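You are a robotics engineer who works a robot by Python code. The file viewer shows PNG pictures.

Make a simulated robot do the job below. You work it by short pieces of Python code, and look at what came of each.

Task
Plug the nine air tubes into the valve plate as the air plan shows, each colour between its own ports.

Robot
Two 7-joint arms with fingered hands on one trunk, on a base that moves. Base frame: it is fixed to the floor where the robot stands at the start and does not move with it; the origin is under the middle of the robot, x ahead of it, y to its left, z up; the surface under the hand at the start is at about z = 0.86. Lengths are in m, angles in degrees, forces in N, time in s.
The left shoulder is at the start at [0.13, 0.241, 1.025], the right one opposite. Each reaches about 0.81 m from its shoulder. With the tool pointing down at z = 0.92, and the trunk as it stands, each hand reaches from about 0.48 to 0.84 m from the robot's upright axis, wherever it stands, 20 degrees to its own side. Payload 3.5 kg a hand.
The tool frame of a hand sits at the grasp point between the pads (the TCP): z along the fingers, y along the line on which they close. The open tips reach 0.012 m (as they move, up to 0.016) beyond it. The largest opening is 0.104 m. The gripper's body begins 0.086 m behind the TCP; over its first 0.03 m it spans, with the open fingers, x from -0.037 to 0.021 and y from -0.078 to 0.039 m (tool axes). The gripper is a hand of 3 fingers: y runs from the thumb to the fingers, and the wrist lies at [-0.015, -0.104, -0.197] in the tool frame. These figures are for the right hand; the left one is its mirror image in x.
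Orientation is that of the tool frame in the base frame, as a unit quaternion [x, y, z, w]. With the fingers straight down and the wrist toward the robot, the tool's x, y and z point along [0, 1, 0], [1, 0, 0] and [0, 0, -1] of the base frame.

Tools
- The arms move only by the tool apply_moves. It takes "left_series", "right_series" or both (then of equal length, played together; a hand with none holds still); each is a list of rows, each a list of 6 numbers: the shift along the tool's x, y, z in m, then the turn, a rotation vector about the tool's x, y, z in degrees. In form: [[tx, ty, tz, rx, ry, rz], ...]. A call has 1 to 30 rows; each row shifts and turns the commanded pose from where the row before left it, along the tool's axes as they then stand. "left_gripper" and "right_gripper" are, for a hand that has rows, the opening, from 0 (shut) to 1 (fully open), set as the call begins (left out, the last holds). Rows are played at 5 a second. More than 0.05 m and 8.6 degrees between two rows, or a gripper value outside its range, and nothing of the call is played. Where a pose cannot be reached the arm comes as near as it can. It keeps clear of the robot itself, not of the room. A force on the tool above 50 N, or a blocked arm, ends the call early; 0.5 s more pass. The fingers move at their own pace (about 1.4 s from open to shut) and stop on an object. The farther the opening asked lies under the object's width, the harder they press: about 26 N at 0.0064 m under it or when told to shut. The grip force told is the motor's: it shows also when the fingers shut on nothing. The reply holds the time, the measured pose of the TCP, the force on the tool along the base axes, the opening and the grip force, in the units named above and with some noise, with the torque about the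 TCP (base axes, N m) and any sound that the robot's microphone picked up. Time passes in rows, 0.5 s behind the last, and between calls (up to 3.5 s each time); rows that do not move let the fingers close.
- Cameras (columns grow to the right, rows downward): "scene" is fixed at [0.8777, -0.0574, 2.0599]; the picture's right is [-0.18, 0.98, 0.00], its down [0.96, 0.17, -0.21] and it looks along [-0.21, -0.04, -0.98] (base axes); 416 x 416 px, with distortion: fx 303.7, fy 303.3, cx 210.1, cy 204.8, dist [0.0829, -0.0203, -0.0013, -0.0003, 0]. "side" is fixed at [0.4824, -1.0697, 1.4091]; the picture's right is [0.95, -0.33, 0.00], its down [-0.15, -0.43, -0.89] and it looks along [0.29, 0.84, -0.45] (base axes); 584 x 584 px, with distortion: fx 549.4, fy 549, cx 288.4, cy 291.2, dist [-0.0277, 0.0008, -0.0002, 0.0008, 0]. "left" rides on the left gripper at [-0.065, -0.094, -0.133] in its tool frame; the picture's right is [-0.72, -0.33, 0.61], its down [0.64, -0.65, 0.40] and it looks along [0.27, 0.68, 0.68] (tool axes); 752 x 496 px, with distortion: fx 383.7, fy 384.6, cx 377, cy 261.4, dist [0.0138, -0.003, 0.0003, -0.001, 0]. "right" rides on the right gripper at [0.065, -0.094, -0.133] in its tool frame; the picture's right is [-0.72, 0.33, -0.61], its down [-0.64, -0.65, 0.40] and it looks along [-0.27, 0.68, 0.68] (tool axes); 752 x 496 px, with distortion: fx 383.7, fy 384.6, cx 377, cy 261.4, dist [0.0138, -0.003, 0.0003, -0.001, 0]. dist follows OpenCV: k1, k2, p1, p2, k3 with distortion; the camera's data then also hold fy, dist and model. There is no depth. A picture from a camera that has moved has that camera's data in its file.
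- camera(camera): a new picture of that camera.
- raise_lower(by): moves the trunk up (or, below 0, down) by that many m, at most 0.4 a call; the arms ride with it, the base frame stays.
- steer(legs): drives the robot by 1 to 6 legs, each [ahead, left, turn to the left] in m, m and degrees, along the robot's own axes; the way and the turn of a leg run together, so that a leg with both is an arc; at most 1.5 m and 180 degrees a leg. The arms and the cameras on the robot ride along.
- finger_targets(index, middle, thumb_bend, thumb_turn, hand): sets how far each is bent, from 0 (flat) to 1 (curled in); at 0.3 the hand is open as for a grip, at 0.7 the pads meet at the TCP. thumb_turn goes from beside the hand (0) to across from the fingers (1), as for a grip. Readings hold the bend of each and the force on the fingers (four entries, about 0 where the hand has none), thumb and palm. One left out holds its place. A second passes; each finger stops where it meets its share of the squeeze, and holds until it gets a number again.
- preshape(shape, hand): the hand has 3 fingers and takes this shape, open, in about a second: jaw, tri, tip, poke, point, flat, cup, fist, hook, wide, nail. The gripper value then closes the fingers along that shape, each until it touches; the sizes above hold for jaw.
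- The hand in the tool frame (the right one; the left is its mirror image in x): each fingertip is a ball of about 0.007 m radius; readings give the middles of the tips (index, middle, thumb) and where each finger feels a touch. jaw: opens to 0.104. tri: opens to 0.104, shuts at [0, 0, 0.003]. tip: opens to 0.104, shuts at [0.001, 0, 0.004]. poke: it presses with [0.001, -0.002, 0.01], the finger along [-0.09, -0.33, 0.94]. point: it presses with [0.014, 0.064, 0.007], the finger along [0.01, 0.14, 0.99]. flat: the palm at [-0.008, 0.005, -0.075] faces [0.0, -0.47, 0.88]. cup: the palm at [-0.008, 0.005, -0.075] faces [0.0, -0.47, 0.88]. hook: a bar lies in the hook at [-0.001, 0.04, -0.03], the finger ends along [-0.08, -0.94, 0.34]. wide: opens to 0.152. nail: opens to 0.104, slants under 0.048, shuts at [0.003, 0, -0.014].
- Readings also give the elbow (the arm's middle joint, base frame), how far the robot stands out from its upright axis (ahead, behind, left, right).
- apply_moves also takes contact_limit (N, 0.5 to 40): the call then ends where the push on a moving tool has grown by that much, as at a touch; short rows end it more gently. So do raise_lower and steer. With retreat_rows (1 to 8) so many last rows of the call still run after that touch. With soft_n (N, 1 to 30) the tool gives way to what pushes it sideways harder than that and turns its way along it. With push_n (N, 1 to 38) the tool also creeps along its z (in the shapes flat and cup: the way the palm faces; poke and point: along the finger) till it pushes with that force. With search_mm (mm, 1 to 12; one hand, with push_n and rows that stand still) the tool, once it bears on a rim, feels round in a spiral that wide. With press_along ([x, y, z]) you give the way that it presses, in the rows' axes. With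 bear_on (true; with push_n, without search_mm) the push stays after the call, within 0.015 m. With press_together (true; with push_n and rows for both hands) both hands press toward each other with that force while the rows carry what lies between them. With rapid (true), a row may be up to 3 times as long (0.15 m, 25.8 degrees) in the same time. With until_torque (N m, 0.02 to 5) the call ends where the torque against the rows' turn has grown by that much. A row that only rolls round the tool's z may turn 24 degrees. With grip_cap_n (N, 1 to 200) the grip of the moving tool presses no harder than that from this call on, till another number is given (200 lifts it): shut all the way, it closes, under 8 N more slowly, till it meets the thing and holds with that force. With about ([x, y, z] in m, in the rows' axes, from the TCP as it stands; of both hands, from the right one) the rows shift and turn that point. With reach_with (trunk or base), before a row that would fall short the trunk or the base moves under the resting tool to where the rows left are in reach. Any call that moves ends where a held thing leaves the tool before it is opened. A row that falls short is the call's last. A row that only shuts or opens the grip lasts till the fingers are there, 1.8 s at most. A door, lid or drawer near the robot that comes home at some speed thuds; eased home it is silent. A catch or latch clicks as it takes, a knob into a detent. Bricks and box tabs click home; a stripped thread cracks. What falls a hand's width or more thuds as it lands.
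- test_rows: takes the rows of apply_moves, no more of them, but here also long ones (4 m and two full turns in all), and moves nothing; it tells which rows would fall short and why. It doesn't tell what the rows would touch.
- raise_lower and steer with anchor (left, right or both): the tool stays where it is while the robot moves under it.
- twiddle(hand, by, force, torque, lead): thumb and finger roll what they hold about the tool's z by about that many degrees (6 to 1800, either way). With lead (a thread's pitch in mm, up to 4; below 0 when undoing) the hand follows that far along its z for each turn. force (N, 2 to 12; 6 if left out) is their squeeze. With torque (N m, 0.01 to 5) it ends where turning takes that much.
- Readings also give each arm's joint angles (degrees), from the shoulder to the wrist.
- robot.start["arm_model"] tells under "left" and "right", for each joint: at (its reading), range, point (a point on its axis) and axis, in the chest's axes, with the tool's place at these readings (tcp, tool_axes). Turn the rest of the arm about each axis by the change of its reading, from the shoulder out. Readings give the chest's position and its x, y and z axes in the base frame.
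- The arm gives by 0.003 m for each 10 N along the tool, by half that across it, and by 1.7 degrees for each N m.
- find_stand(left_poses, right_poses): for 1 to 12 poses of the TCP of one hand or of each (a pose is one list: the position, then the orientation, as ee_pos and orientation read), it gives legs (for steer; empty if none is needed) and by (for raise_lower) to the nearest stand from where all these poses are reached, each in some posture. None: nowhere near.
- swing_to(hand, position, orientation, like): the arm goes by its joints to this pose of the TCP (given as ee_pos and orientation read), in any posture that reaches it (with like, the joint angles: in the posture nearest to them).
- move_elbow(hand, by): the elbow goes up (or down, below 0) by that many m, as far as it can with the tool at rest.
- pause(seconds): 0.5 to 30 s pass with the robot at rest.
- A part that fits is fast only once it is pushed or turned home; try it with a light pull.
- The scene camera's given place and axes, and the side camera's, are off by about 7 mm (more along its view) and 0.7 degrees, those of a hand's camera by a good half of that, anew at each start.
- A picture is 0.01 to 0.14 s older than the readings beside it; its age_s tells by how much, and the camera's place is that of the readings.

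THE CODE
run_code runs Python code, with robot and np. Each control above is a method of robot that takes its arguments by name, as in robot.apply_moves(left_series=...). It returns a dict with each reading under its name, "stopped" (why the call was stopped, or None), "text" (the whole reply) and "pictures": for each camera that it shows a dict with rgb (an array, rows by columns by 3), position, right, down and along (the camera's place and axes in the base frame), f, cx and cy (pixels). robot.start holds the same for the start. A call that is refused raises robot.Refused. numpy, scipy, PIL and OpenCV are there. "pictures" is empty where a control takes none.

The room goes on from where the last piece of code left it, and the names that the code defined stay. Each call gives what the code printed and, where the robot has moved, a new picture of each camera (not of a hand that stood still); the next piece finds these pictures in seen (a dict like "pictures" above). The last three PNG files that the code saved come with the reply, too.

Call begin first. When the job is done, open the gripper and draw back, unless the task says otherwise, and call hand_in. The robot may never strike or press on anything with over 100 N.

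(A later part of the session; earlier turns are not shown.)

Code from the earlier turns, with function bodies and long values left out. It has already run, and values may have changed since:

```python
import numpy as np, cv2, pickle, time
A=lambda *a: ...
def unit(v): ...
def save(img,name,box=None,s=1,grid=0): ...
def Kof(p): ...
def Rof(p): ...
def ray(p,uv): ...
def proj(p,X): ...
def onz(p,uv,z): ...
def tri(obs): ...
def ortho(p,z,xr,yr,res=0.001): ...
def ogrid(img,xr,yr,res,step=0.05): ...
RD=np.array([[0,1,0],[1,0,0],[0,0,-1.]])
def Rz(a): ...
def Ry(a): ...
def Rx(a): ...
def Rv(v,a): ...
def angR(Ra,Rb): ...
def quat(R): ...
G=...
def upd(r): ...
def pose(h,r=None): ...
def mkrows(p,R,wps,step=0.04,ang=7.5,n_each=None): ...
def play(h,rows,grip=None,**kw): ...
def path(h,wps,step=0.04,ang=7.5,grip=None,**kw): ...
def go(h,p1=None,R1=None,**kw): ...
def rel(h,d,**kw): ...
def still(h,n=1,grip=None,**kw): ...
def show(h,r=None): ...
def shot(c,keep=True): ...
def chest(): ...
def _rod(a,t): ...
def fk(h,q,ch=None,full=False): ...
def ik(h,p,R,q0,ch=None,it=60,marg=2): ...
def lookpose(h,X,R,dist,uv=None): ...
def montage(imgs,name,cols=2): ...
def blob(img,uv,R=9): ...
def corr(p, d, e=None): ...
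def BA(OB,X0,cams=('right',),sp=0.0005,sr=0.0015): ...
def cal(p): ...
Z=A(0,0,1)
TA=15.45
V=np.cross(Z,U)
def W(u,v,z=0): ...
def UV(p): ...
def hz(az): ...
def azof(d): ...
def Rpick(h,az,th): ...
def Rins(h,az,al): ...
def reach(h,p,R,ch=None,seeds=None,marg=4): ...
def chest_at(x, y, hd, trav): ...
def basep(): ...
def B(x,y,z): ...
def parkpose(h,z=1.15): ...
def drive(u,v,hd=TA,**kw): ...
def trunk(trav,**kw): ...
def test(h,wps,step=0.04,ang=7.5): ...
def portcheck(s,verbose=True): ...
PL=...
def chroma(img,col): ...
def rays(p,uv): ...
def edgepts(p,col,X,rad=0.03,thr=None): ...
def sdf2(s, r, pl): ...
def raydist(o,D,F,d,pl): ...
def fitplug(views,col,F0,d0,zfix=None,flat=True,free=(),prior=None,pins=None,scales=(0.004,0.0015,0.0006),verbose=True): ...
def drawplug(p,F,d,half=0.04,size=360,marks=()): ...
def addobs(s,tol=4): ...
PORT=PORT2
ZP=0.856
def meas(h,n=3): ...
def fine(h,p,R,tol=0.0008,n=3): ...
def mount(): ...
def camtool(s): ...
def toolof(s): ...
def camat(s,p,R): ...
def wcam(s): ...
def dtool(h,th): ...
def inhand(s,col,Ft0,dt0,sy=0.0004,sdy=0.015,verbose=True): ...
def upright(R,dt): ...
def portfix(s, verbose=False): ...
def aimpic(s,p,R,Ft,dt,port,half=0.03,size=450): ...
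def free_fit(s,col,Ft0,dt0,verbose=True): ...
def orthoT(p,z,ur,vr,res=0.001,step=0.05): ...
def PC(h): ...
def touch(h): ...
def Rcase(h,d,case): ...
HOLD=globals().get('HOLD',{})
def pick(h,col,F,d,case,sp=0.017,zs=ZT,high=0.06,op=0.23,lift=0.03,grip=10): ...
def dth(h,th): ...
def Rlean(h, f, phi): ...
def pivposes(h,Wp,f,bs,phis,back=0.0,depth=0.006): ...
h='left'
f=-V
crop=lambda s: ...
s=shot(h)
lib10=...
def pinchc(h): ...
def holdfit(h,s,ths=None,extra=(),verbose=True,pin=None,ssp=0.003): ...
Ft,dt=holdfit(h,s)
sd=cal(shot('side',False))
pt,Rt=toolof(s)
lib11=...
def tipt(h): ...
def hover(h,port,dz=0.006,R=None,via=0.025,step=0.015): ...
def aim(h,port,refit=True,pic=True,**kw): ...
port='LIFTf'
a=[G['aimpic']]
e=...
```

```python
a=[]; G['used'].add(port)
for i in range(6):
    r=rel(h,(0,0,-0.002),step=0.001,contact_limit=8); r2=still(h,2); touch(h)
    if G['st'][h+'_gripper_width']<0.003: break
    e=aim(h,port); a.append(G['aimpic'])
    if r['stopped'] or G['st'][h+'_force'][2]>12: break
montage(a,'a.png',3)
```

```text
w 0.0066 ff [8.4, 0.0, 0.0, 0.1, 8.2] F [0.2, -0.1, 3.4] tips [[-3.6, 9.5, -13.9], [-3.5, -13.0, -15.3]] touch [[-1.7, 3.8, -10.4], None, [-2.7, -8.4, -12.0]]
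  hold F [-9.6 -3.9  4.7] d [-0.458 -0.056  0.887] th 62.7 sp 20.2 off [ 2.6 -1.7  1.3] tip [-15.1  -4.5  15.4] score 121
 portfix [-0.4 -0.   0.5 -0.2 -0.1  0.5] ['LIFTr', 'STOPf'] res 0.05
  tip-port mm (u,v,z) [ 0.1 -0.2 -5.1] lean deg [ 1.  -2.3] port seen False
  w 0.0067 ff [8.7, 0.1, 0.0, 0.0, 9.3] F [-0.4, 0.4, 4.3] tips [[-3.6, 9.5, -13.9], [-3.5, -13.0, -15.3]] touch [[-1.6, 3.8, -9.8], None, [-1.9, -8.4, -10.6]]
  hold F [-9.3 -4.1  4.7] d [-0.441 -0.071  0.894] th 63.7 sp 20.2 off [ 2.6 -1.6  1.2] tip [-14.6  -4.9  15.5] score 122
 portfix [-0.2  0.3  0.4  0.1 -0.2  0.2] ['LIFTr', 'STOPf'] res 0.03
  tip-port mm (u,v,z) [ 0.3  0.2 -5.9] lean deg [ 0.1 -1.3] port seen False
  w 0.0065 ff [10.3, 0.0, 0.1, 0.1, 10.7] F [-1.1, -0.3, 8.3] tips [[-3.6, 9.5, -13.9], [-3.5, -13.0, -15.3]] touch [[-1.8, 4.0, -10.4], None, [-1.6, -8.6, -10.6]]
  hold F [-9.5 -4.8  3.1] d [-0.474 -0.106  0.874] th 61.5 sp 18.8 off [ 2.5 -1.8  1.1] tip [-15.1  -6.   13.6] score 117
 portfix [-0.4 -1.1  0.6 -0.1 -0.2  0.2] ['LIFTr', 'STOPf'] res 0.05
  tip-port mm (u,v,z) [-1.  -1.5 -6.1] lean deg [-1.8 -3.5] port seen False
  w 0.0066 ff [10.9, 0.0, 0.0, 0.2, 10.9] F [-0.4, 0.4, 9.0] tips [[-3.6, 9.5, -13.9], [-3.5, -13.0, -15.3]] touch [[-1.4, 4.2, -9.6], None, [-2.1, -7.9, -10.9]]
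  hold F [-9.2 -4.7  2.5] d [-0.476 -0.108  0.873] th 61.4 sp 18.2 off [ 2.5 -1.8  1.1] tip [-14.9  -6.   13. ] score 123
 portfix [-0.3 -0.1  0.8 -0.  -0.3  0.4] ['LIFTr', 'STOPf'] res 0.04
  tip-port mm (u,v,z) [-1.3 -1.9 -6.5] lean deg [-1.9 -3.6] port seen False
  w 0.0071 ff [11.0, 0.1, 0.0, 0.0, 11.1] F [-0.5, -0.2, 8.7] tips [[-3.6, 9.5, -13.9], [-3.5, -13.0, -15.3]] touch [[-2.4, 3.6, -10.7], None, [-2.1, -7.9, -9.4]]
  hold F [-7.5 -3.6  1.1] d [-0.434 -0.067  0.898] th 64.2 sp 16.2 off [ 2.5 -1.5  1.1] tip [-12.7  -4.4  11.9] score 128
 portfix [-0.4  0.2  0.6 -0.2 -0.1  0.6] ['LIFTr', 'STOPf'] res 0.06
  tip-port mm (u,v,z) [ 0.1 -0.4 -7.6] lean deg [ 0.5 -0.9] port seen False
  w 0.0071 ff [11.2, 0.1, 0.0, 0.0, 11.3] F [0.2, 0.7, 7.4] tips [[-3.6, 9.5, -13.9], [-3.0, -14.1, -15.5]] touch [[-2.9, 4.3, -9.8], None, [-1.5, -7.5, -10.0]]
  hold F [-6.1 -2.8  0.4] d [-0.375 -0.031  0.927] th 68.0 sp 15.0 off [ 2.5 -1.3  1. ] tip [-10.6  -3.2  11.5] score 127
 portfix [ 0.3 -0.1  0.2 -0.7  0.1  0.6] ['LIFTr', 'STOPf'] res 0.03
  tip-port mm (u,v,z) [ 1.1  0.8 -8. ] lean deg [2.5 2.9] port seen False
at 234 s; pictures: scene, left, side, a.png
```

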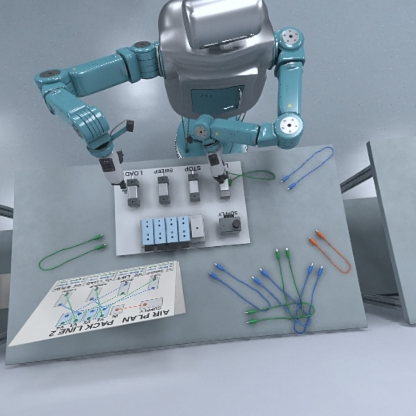

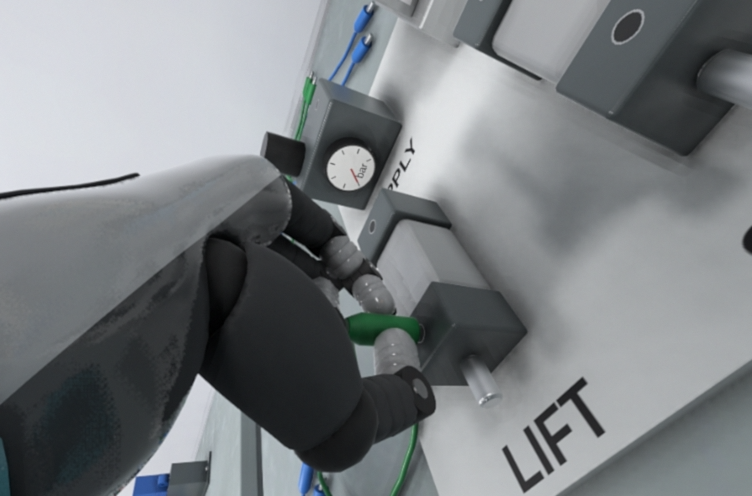

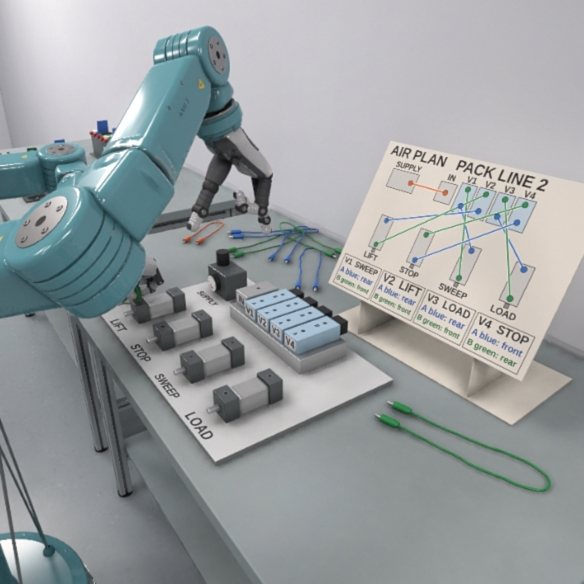

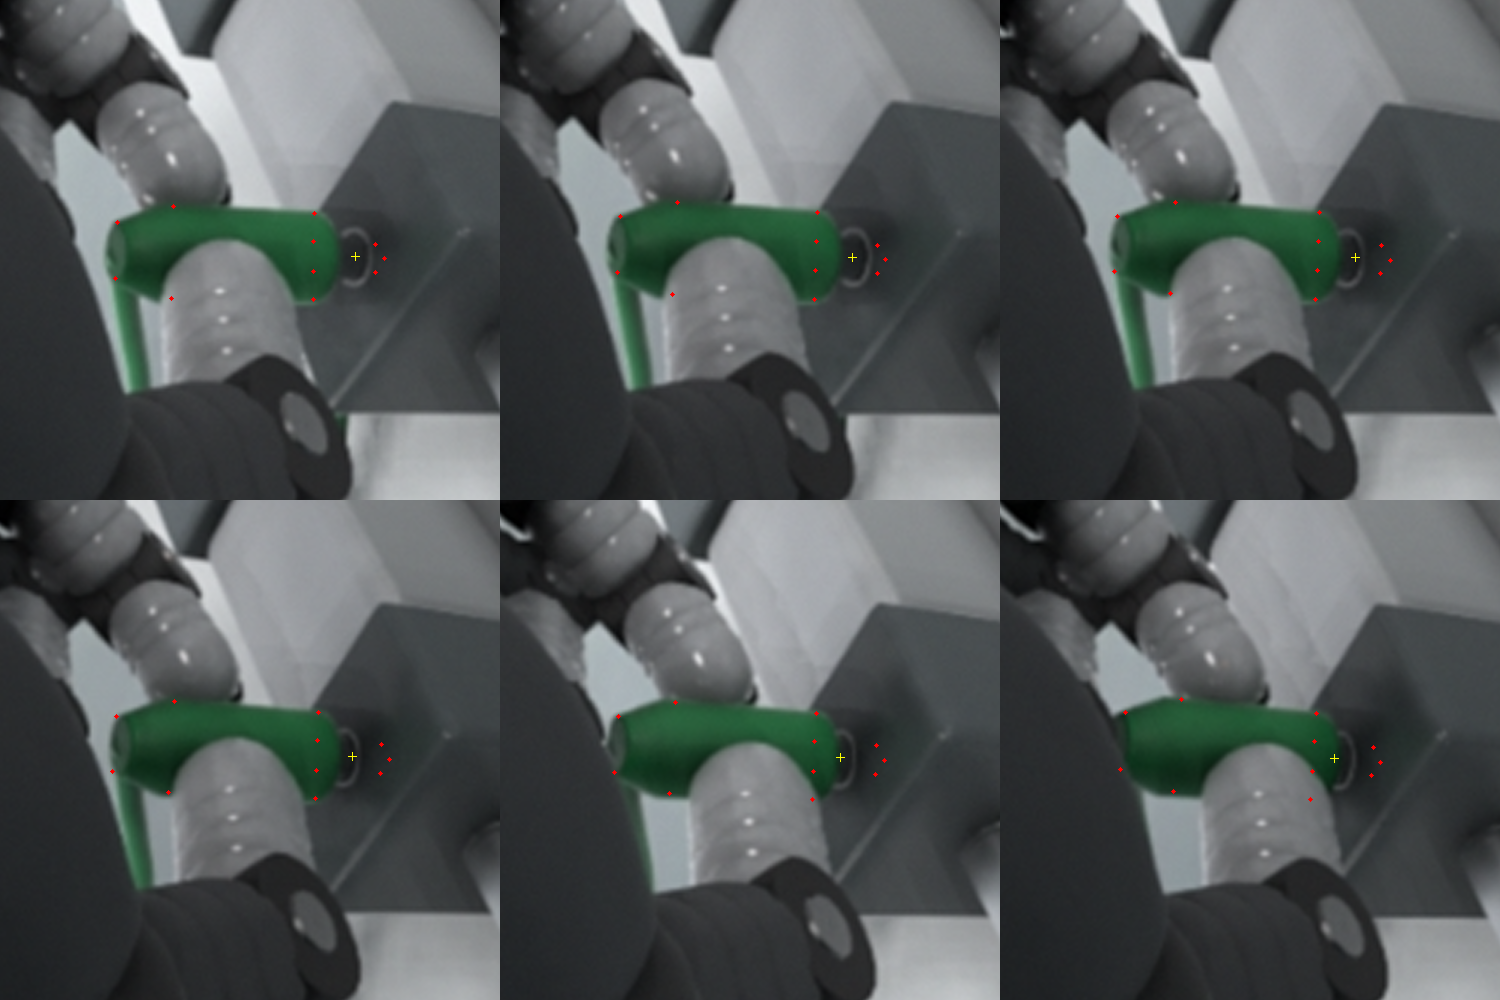

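```python
def standfit(s,port,col,gap0=0.003,verbose=True):
    pp,RR,o=portfix(s); c=camat(s,pp,RR); X=PORT[port]
    pr=lambda F,d:np.r_[(F+d*(F[2]-X[2])-X)[:2]/0.0003,d[:2]/0.03]
    F,d=fitplug([c],col,X+Z*gap0,-Z,flat=False,prior=pr,scales=(0.002,0.001,0.0005),verbose=False)
    if verbose: print('  standing: gap %.1f mm'%((F[2]-X[2])*1000),'xy',(UV(F-X)[:2]*1000).round(1),'lean',np.degrees(UV(d)[:2]).round(1))
    return F,d,c,pp,RR
rel(h,(0,0,0.002)); still(h,3,grip=0.2); touch(h)
s=shot(h); F,d,c,pp,RR=standfit(s,port,'green',0.004); a=[drawplug(c,F,d,0.035,500)]
e=F-d*0.017-(pp+RR@PC(h)); print(e*1000); rel(h,e,step=0.003); still(h,1)
still(h,4,grip=0.0,grip_cap_n=200); touch(h)
for i in range(5):
    r=rel(h,(0,0,-0.002),step=0.001,contact_limit=12); r2=still(h,2); touch(h)
    s=shot(h); F,d,c,pp,RR=standfit(s,port,'green',F[2]-PORT[port][2]); a.append(drawplug(c,F,d,0.035,500)); print('  pinch z',((pp+RR@PC(h)-PORT[port])*1000).round(1))
    if r['stopped'] or G['st'][h+'_force'][2]>20: break
montage(a,'a.png',3)
```

```text
w 0.0205 ff [0.1, 5.1, 0.0, 0.0, 0.1] F [-0.2, -0.4, 5.9] tips [[-1.8, 17.8, -13.1], [-3.5, -19.1, -14.4]] touch [None, [6.6, 2.3, -25.2], None]
  standing: gap 4.8 mm xy [ 0.1 -0.3] lean [-0.8  0.6]
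[-1.4184  2.9164  0.6765]
  w 0.0071 ff [23.0, 0.0, 0.0, 0.0, 23.7] F [-0.1, -0.6, 4.0] tips [[-2.6, 9.6, -13.5], [-3.4, -13.8, -14.1]] touch [[-2.4, 5.0, -11.8], None, [-3.4, -7.9, -9.6]]
  w 0.0071 ff [24.4, 0.0, 0.0, 0.0, 24.9] F [-1.3, -0.7, 10.0] tips [[-3.5, 10.7, -13.7], [-3.4, -13.8, -14.1]] touch [[-2.1, 5.1, -9.5], None, [-3.2, -7.9, -9.9]]
  standing: gap 4.8 mm xy [-0.4 -0.1] lean [ 2.9 -2.1]
  pinch z [ 0.4  0.8 19.8]
  w 0.0072 ff [23.5, 0.0, 0.0, 0.0, 24.3] F [-1.4, 0.2, 8.9] tips [[-3.5, 10.7, -13.7], [-2.2, -13.0, -15.3]] touch [[-2.7, 5.7, -10.9], None, [-2.5, -7.3, -10.7]]
  standing: gap 3.4 mm xy [-0.1 -0.2] lean [ 2.9 -0.9]
  pinch z [ 0.8  0.6 17.7]
  >> heard: snap
  w 0.0072 ff [23.8, 0.0, 0.0, 0.0, 24.5] F [-1.3, 0.2, 9.5] tips [[-3.5, 10.7, -13.7], [-2.2, -13.0, -15.3]] touch [[-1.4, 5.0, -10.7], None, [-2.6, -8.1, -10.8]]
  standing: gap 1.0 mm xy [ 0.  -0.4] lean [ 2.5 -1.6]
  pinch z [ 0.7  0.2 15.7]
  w 0.0072 ff [24.9, 0.1, 0.0, 0.0, 25.5] F [-0.3, -0.4, 11.7] tips [[-3.5, 10.7, -13.7], [-2.2, -13.0, -15.3]] touch [[-2.0, 5.2, -11.1], None, [-2.9, -8.1, -10.2]]
  standing: gap 0.4 mm xy [ 0.1 -0.4] lean [ 2.  -1.7]
  pinch z [ 0.9  0.3 15. ]
  w 0.0077 ff [26.0, 0.0, 0.1, 0.0, 26.6] F [-0.8, -1.7, 16.2] tips [[-3.5, 10.7, -13.7], [-1.8, -13.2, -16.2]] touch [[-1.8, 5.0, -10.6], None, [-2.9, -8.3, -10.6]]
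  standing: gap 0.1 mm xy [-0.1 -0.4] lean [ 2.1 -1.3]
  pinch z [ 0.3 -0.5 14.8]
at 247 s; pictures: scene, left, side, a.png
```

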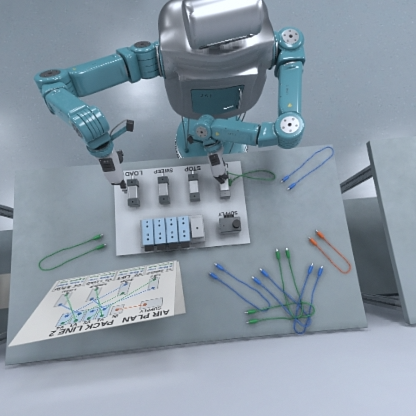

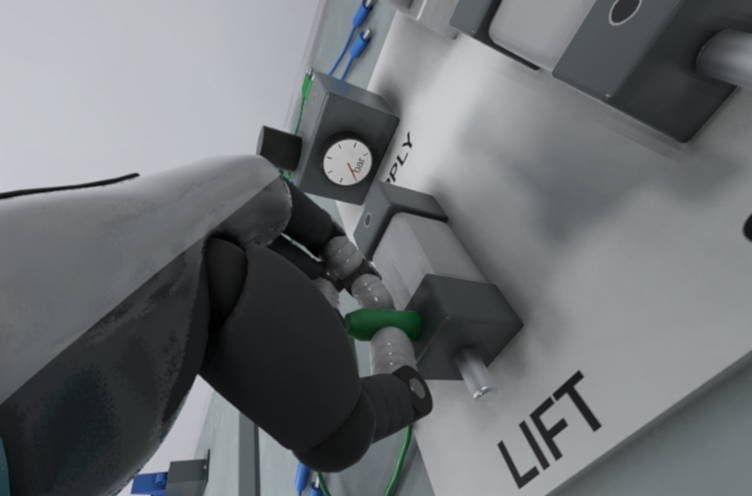

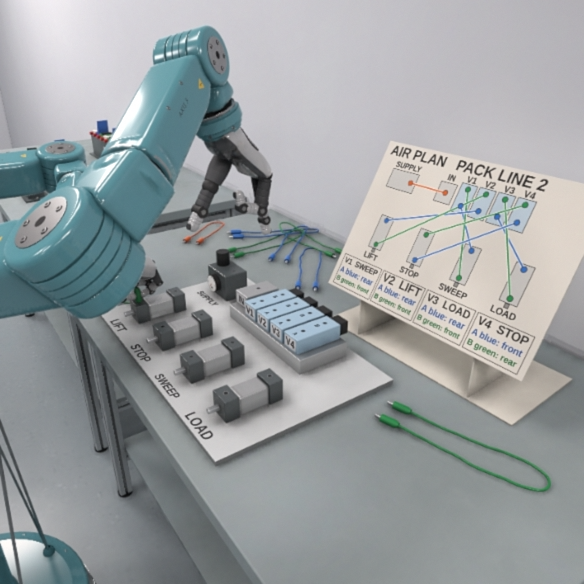

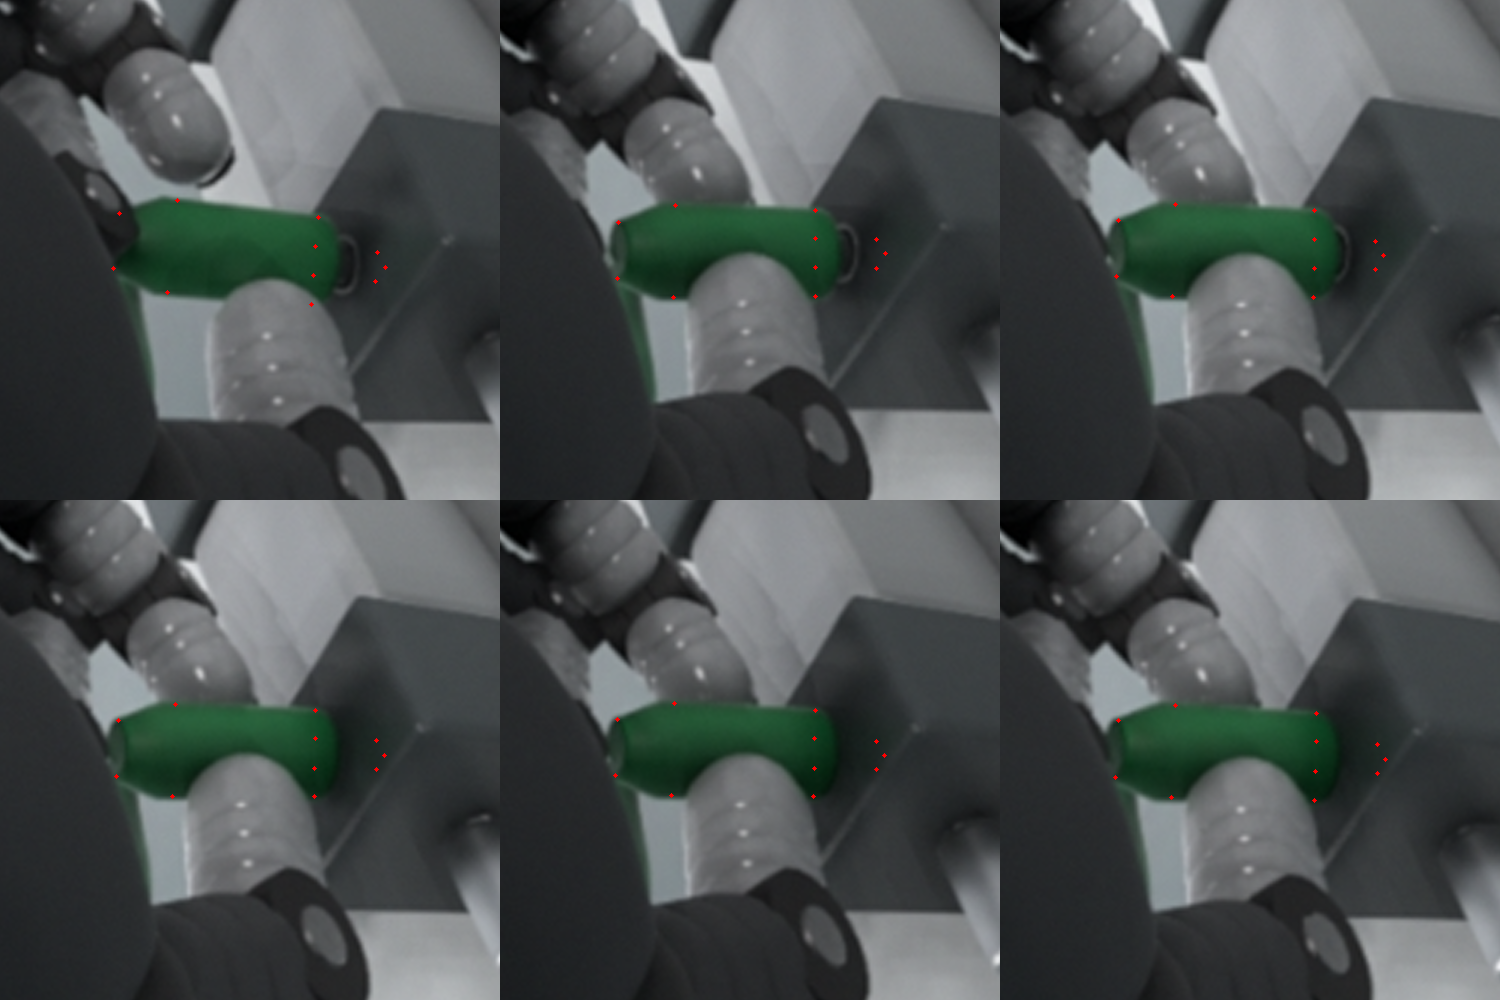

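```python
for i in range(8):
    rel(h,(0,0,0.001),step=0.001); r=still(h,2); print(r[h+'_force'],r[h+'_ee_pos'][2])
    if r[h+'_force'][2]<-3.5: break
s=shot(h); standfit(s,port,'green',0.0)
rel(h,(0,0,-0.001)); still(h,3,grip=0.2); touch(h)
rel(h,(0,0,0.05),step=0.01); touch(h)
R=Rz(TA)@Ry(10)@RD
go(h,lookpose('left',A(0.53,0.02,0.86),R,0.32),R); still(h,2); s=shot(h)
save(orthoT(wcam(s),0.866,(0.38,0.70),(-0.28,0.12),0.0005),'a.png')
```

```text
[-0.7, -0.9, 13.5] 0.9031
[0.1, -1.1, 11.7] 0.9031
[-0.6, -0.8, 9.1] 0.9032
[0.1, -1.8, 6.7] 0.9033
[1.6, -1.8, 3.8] 0.9035
[0.8, -0.1, 2.4] 0.9038
[0.9, -0.8, 0.2] 0.9038
[0.6, -0.4, -0.2] 0.904
  standing: gap 0.0 mm xy [-0.1 -0.3] lean [ 1.9 -2.7]
  w 0.021 ff [0.0, 1.2, 0.0, 0.1, 0.1] F [-0.4, 0.1, 1.3] tips [[-1.3, 17.7, -12.9], [-2.1, -18.9, -15.1]] touch [None, [6.5, 2.0, -25.2], None]
  w 0.0209 ff [0.0, 0.0, 0.0, 0.1, 0.0] F [-0.1, 0.0, 0.2] tips [[-1.3, 17.7, -12.9], [-1.6, -18.4, -15.1]] touch None
at 265 s; pictures: scene, left, side, a.png
```

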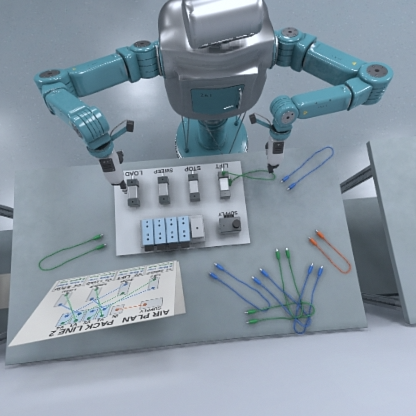

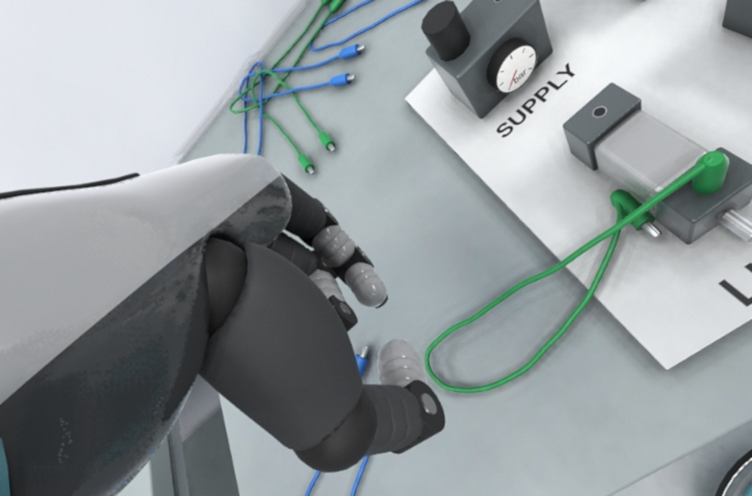

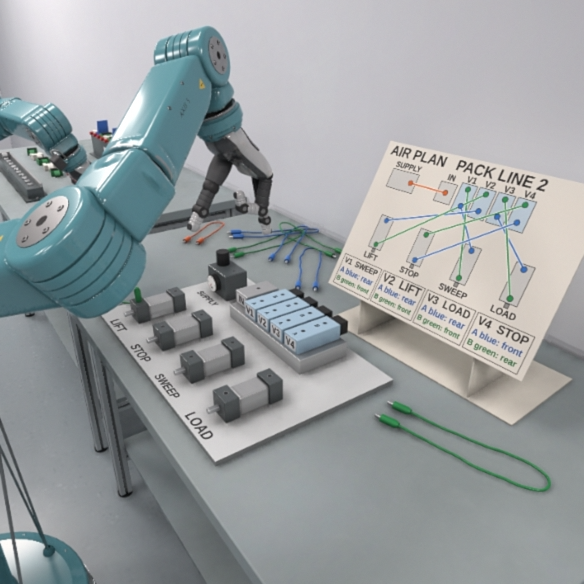

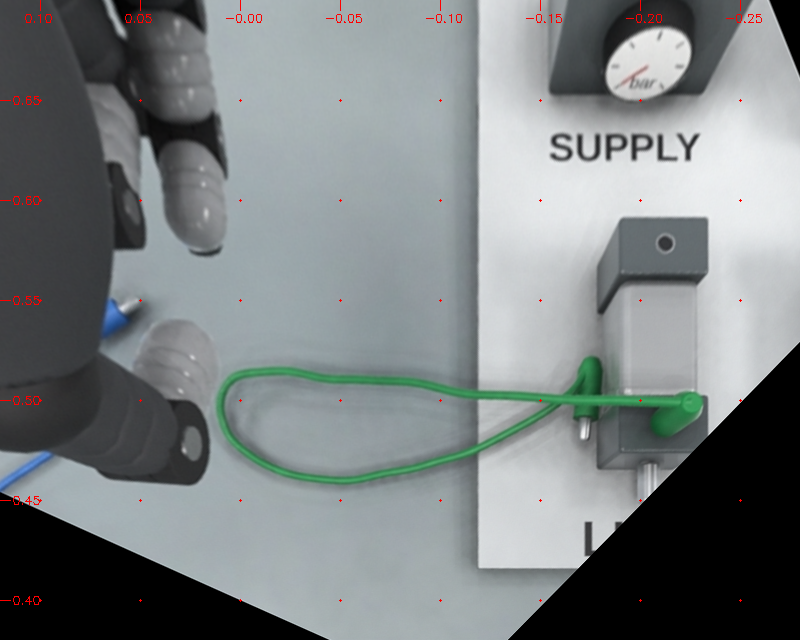

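```python
sA=s
R=Rz(TA+10)@RD
go(h,W(0.468,-0.10,0.93),R,grip=0.25); still(h,1); sB=shot(h); show(h)
lib12=r'''
def cordz(views,col,X,dirn,zs=np.arange(0.85,0.93,0.001),half=0.02):
    # search the vertical plane through X across the tube: best (side offset, z) by colour in all views
    n=unit(np.cross(dirn,Z)); offs=np.arange(-half,half,0.0005); O,ZZ=np.meshgrid(offs,zs,indexing='ij'); P=X[None]*A(1,1,0)+O.reshape(-1,1)*n+ZZ.reshape(-1,1)*Z
    sc=np.ones(len(P))
    for c in views:
        ch=cv2.GaussianBlur(np.clip(chroma(c['rgb'],col),0,1),(0,0),1.2); uv=proj(c,P).astype(np.float32)
        sc*=cv2.remap(ch,uv[:,0].reshape(O.shape),uv[:,1].reshape(O.shape),cv2.INTER_LINEAR).ravel()
    i=sc.argmax(); return P[i],sc[i]
'''
exec(lib12); open('lib12.py','w').write(lib12)
for v in(-0.14,-0.12,-0.10,-0.08,-0.06):
    X,sc_=cordz([wcam(sA),wcam(sB),cal(shot('scene',False))],'green',W(0.468 if v>-0.13 else 0.48,v),V,half=0.014); print(UV(X),sc_)
    X,sc_=cordz([wcam(sA),wcam(sB),cal(shot('scene',False))],'green',W(0.50,v),V,half=0.012); print('   fixed',UV(X),sc_)
```

```text
off target left 0.0046 0.4
left t 266.7 p [0.4733, 0.0278, 0.9303] F [-0.1, -0.5, 0.5] T [-0.04, -0.02, 0.0] w 0.0254 ff [0.0, 0.0, 0.0, 0.0, 0.0, 0.1] q [112.6, 29.7, -101.1, 135.4, 59.7, -95.3, 116.0]
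[ 0.491 -0.14   0.9  ] 0.01589843226430848
   fixed [ 0.491 -0.14   0.9  ] 0.01593156089737107
[ 0.478 -0.12   0.862] 0.018451253832776484
   fixed [ 0.492 -0.12   0.898] 0.024167140424673023
[ 0.473 -0.1    0.856] 0.018712628605004045
   fixed [ 0.4965 -0.1     0.893 ] 0.013027275484069687
[ 0.469 -0.08   0.851] 0.0006921654659055149
   fixed [ 0.502 -0.08   0.888] 0.01353428871730783
[ 0.4635 -0.06    0.854 ] 2.035598821053354e-06
   fixed [ 0.505 -0.06   0.881] 0.010768896527883888
at 267 s; pictures: scene, left, side
```

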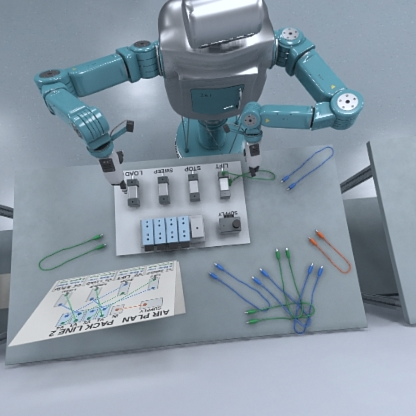

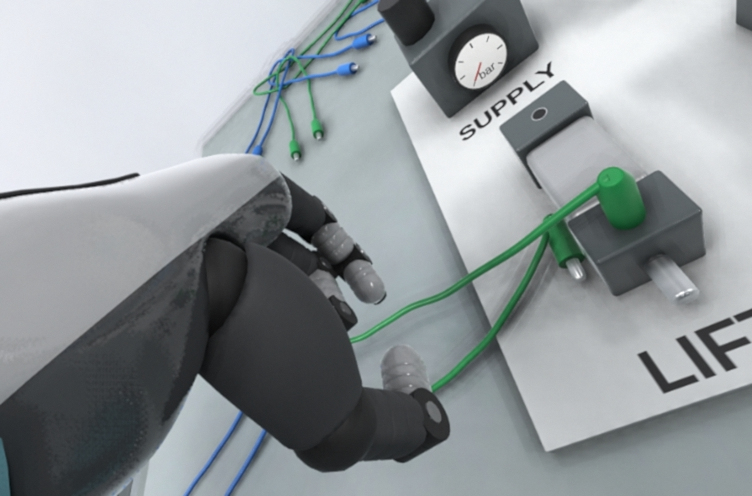

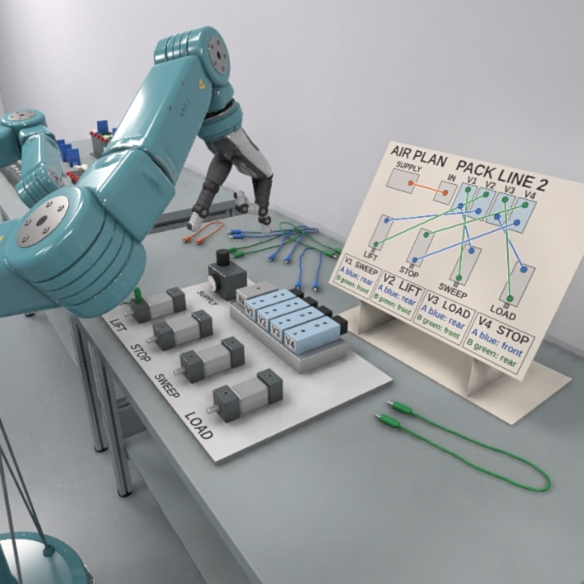

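```python
R=Rz(TA+13)@RD; X=W(0.4735,-0.104,0.8565); p=X-R@A(PC(h)[0],0,PC(h)[2])
print(test(h,[(p+A(0,0,0.02),R),(p,R),(p+W(-0.01,0.09,0.02),R)]))
go(h,p+A(0,0,0.02),R,step=0.015,grip=0.2); still(h,1); a=[save(shot(h)['rgb'],None,(280,200,560,440),2)]
r=go(h,p-A(0,0,0.002),R,step=0.002,contact_limit=2.5); touch(h); print(pose(h)[0][2]-p[2])
still(h,6,grip=0.0,grip_cap_n=8); touch(h); a.append(save(shot(h)['rgb'],None,(280,200,560,440),2))
rel(h,(0,0,0.015),step=0.005); still(h,1); touch(h); a.append(save(shot(h)['rgb'],None,(280,200,560,440),2))
montage(a,'a.png',3)
```

```text
every row is in reach
left fingertips at the last pose, as now bent (base frame): [[0.471, 0.121, 0.874], [0.446, 0.119, 0.908], [0.435, 0.1, 0.876]]
STOPPED: stopped in row 11 (left hand): the force on the tool changed by as much as was asked; the commanded pose now lies on the row's line, as far along as the tool got
  w 0.0205 ff [0.0, 0.0, 0.0, 0.0, 0.8] F [-1.2, 0.2, 0.5] tips [[-2.9, 16.9, -13.8], [-2.1, -18.4, -15.9]] touch [None, None, [-6.7, -41.3, -15.4]]
0.0027999999999999137
  w 0.0 ff [0.0, 0.0, 0.0, 0.0, 0.0] F [1.2, -0.1, 2.7] tips [[-3.8, 5.4, -12.7], [-2.5, -10.2, -15.2]] touch None
  w 0.0 ff [0.0, 0.0, 0.0, 0.0, 0.1] F [0.2, 1.4, 0.0] tips [[-3.8, 5.4, -12.7], [-2.5, -10.2, -15.2]] touch None
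at 275 s; pictures: scene, left, side, a.png
```

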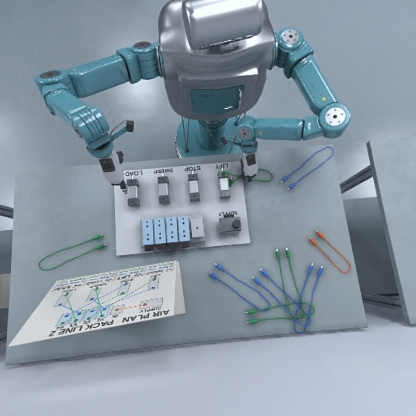

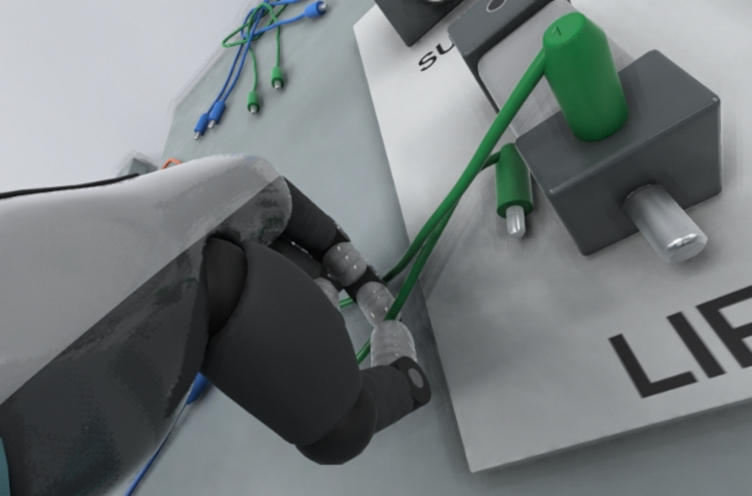

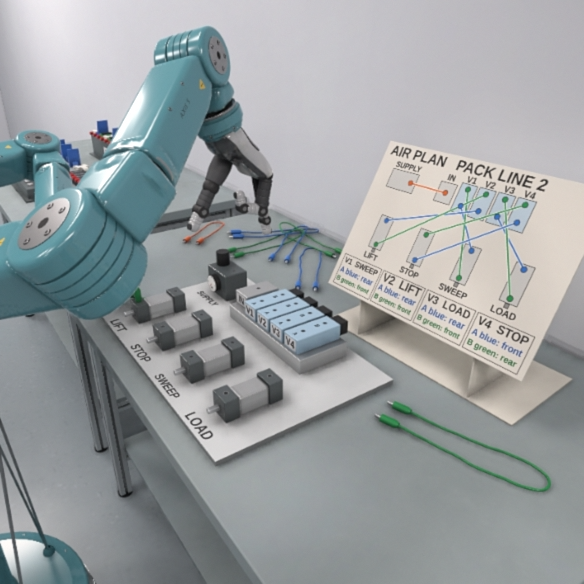

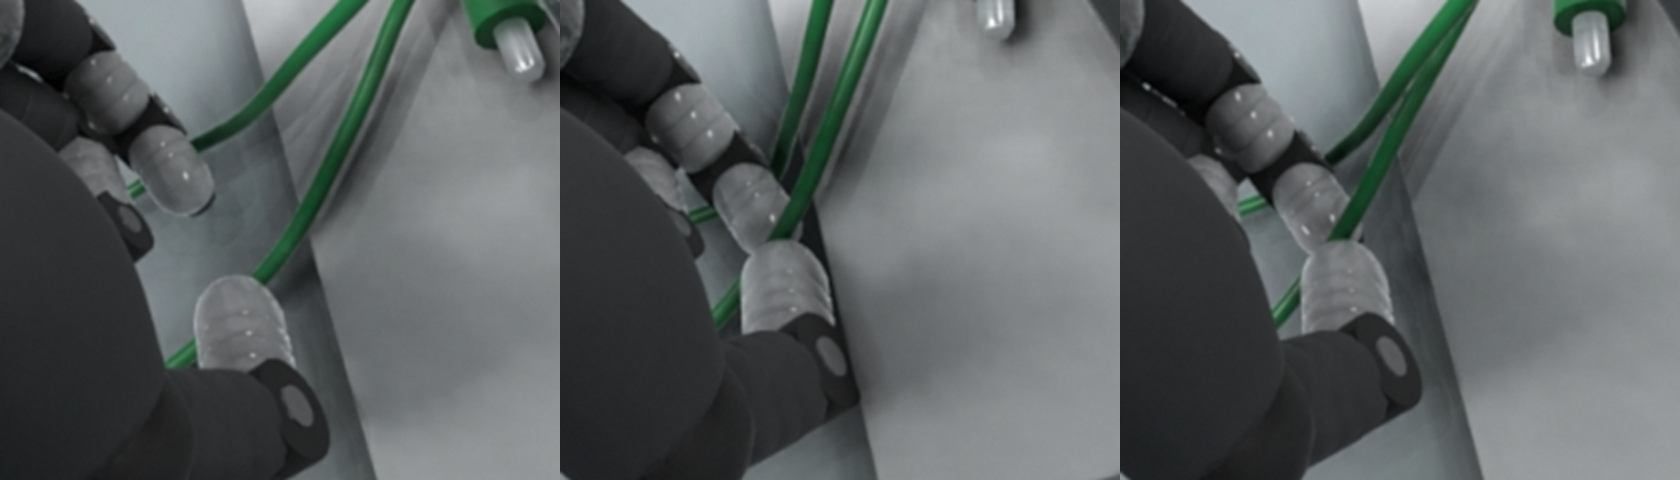

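```python
r=rel(h,W(-0.012,0.05,0.005),step=0.008,contact_limit=4); still(h,1); a=[shot(h)['rgb']]
r=rel(h,W(-0.005,0.045,0.0),step=0.008,contact_limit=4); still(h,1); a.append(shot(h)['rgb']); touch(h)
montage(a[:1],'a.png',1)
```

```text
w 0.0 ff [0.1, 0.0, 0.0, 0.1, 0.0] F [0.5, -0.1, 0.1] tips [[-3.8, 5.4, -12.7], [-2.5, -10.2, -15.2]] touch None
at 280 s; pictures: scene, left, side, a.png
```

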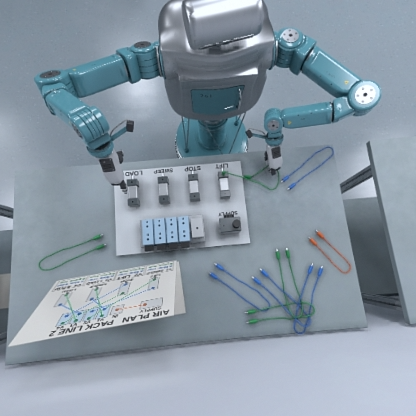

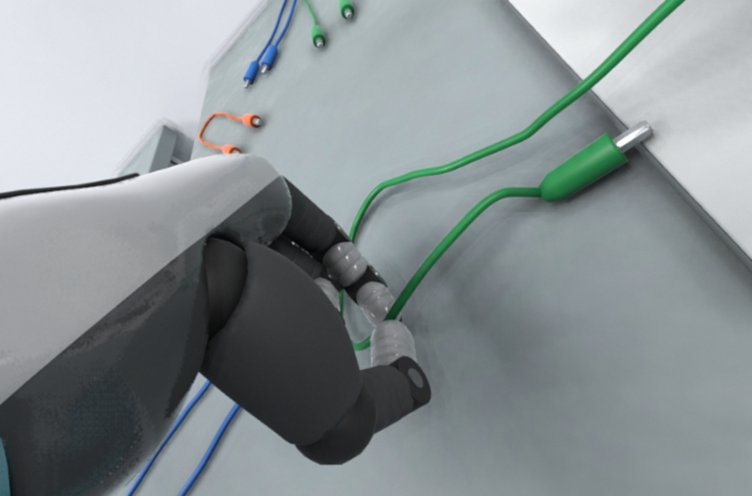

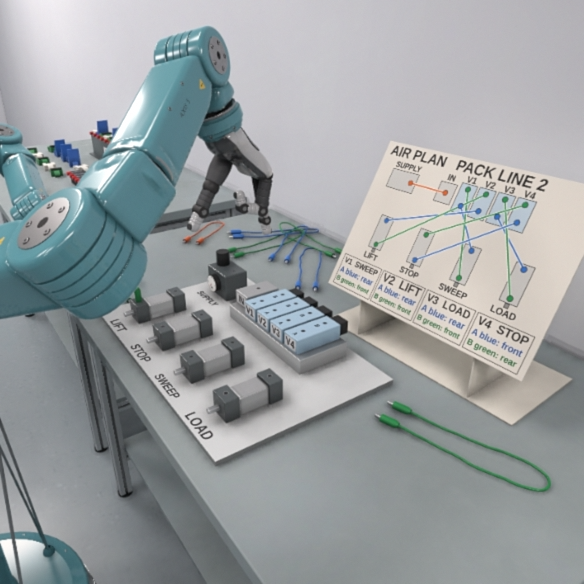

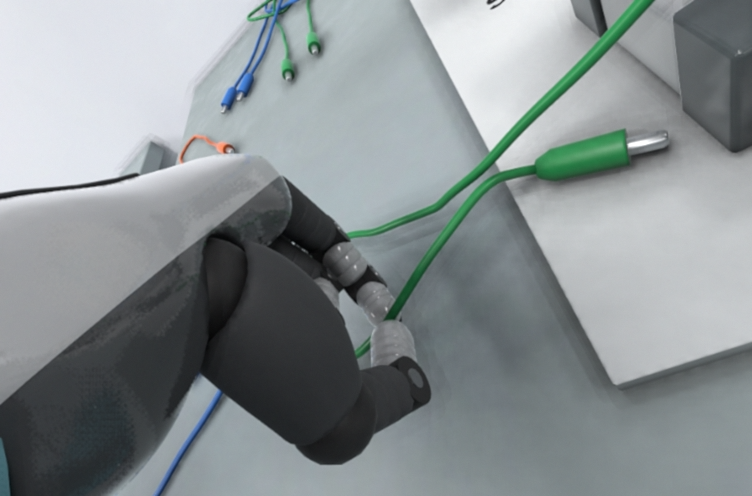

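```python
rel(h,W(-0.012,0.028,-0.012),step=0.008,contact_limit=4); still(h,3,grip=0.25)
rel(h,(0,0,0.06),step=0.012)
R=Rz(TA+5)@RD
go(h,W(0.46,-0.03,0.96),R); still(h,1); s=shot(h); show(h)
save(orthoT(wcam(s),ZP,(0.38,0.62),(-0.22,0.08),0.0004,0.02),'a.png')
```

```text
off target left 0.0191 0.2
  off target left 0.0512 0.0
  off target left 0.0897 7.2
left t 284.6 p [0.4387, 0.1235, 0.8764] F [-0.3, 0.7, -0.4] T [-0.02, -0.05, -0.01] w 0.0259 ff [0.0, 0.1, 0.0, 0.1, 0.1, 0.0] q [110.4, 51.3, -113.6, 143.7, 44.9, -86.9, 109.7]
at 285 s; pictures: scene, left, side, a.png
```

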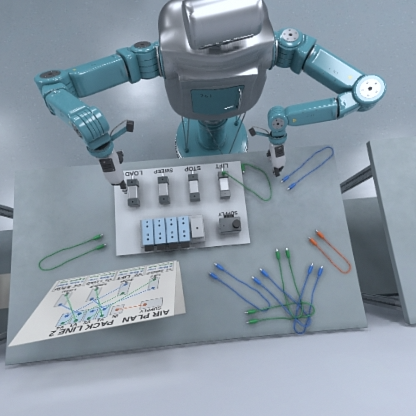

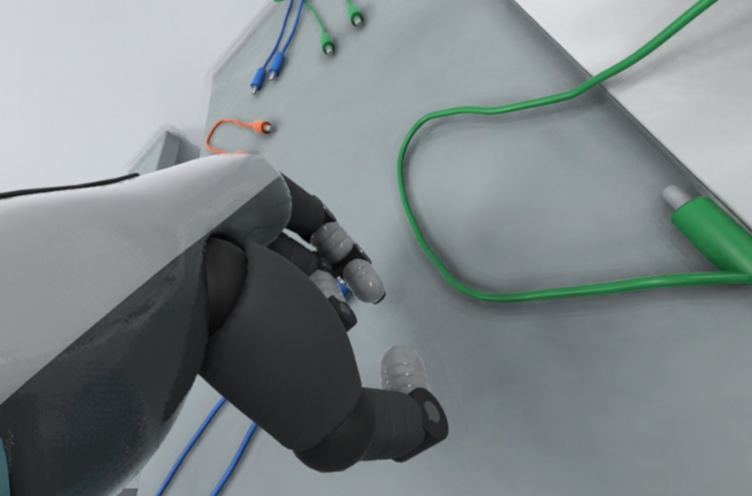

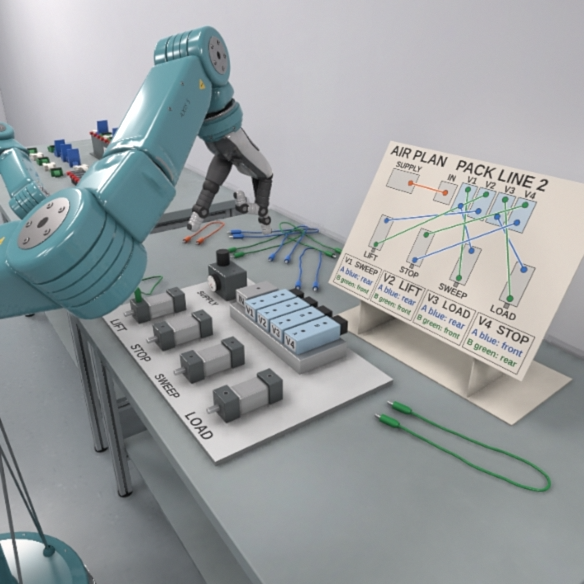

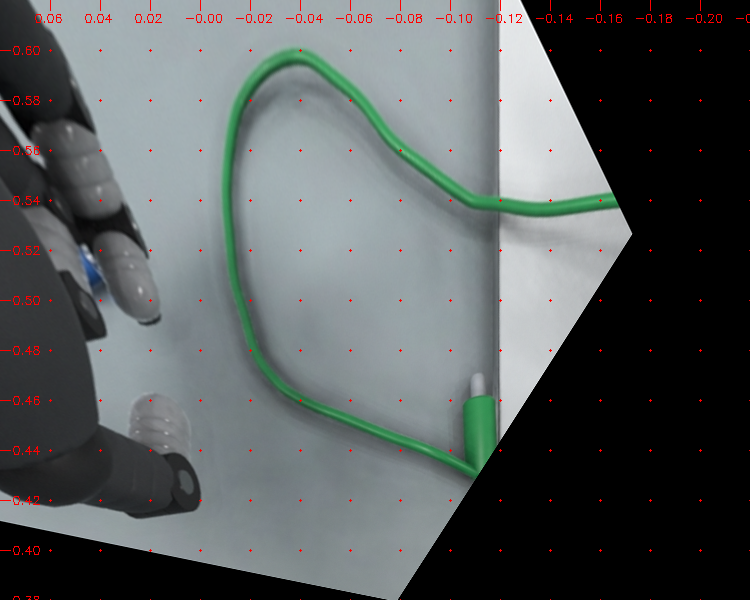

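```python
trunk(0.34); show(h); print(G['st']['chest position'],G['st']['trunk travel left (down, up)'],G['st']['chest axes'])
lib13=r'''
def sgo(h,p,R=None,via=(),**kw):
    R=pose(h)[1] if R is None else R; wp=list(via)+[(np.asarray(p,float),R)]; t=test(h,wp)
    if 'every row' not in t: print(t[:900]); raise RuntimeError('reach')
    return path(h,wp,**kw)
'''
exec(lib13); open('lib13.py','w').write(lib13)
R=Rz(TA-18)@RD; X=W(0.441,-0.082,0.8565); p=X-R@A(PC(h)[0],0,PC(h)[2])
print(test(h,[(p+A(0,0,0.05),R),(p,R),(p+A(0,0,0.12),R),(W(0.64,0.0,0.96),R),(W(0.64,0.0,0.85),R)]))
sgo(h,p+A(0,0,0.05),R,grip=0.2); still(h,1); s=shot(h)
save(orthoT(wcam(s),0.854,(0.38,0.52),(-0.16,0.0),0.0002,0.02),'a.png')
```

```text
left t 286.7 p [0.441, 0.1202, 0.9909] F [-0.5, 0.5, -0.3] T [-0.01, 0.01, 0.02] w 0.0259 ff [0.0, 0.0, 0.0, 0.0, 0.1, 0.0] q [66.4, 50.2, -70.7, 136.0, 37.6, -100.2, 86.2]
[0.1262, -0.1696, 1.2458] [-0.34, 0.414] [[0.9575, 0.2713, -0.098], [-0.2726, 0.9621, 0.0], [0.0943, 0.0267, 0.9952]]
every row is in reach
left fingertips at the last pose, as now bent (base frame): [[0.637, 0.169, 0.866], [0.615, 0.181, 0.899], [0.596, 0.17, 0.867]]
at 289 s; pictures: scene, right, left, side, a.png
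```

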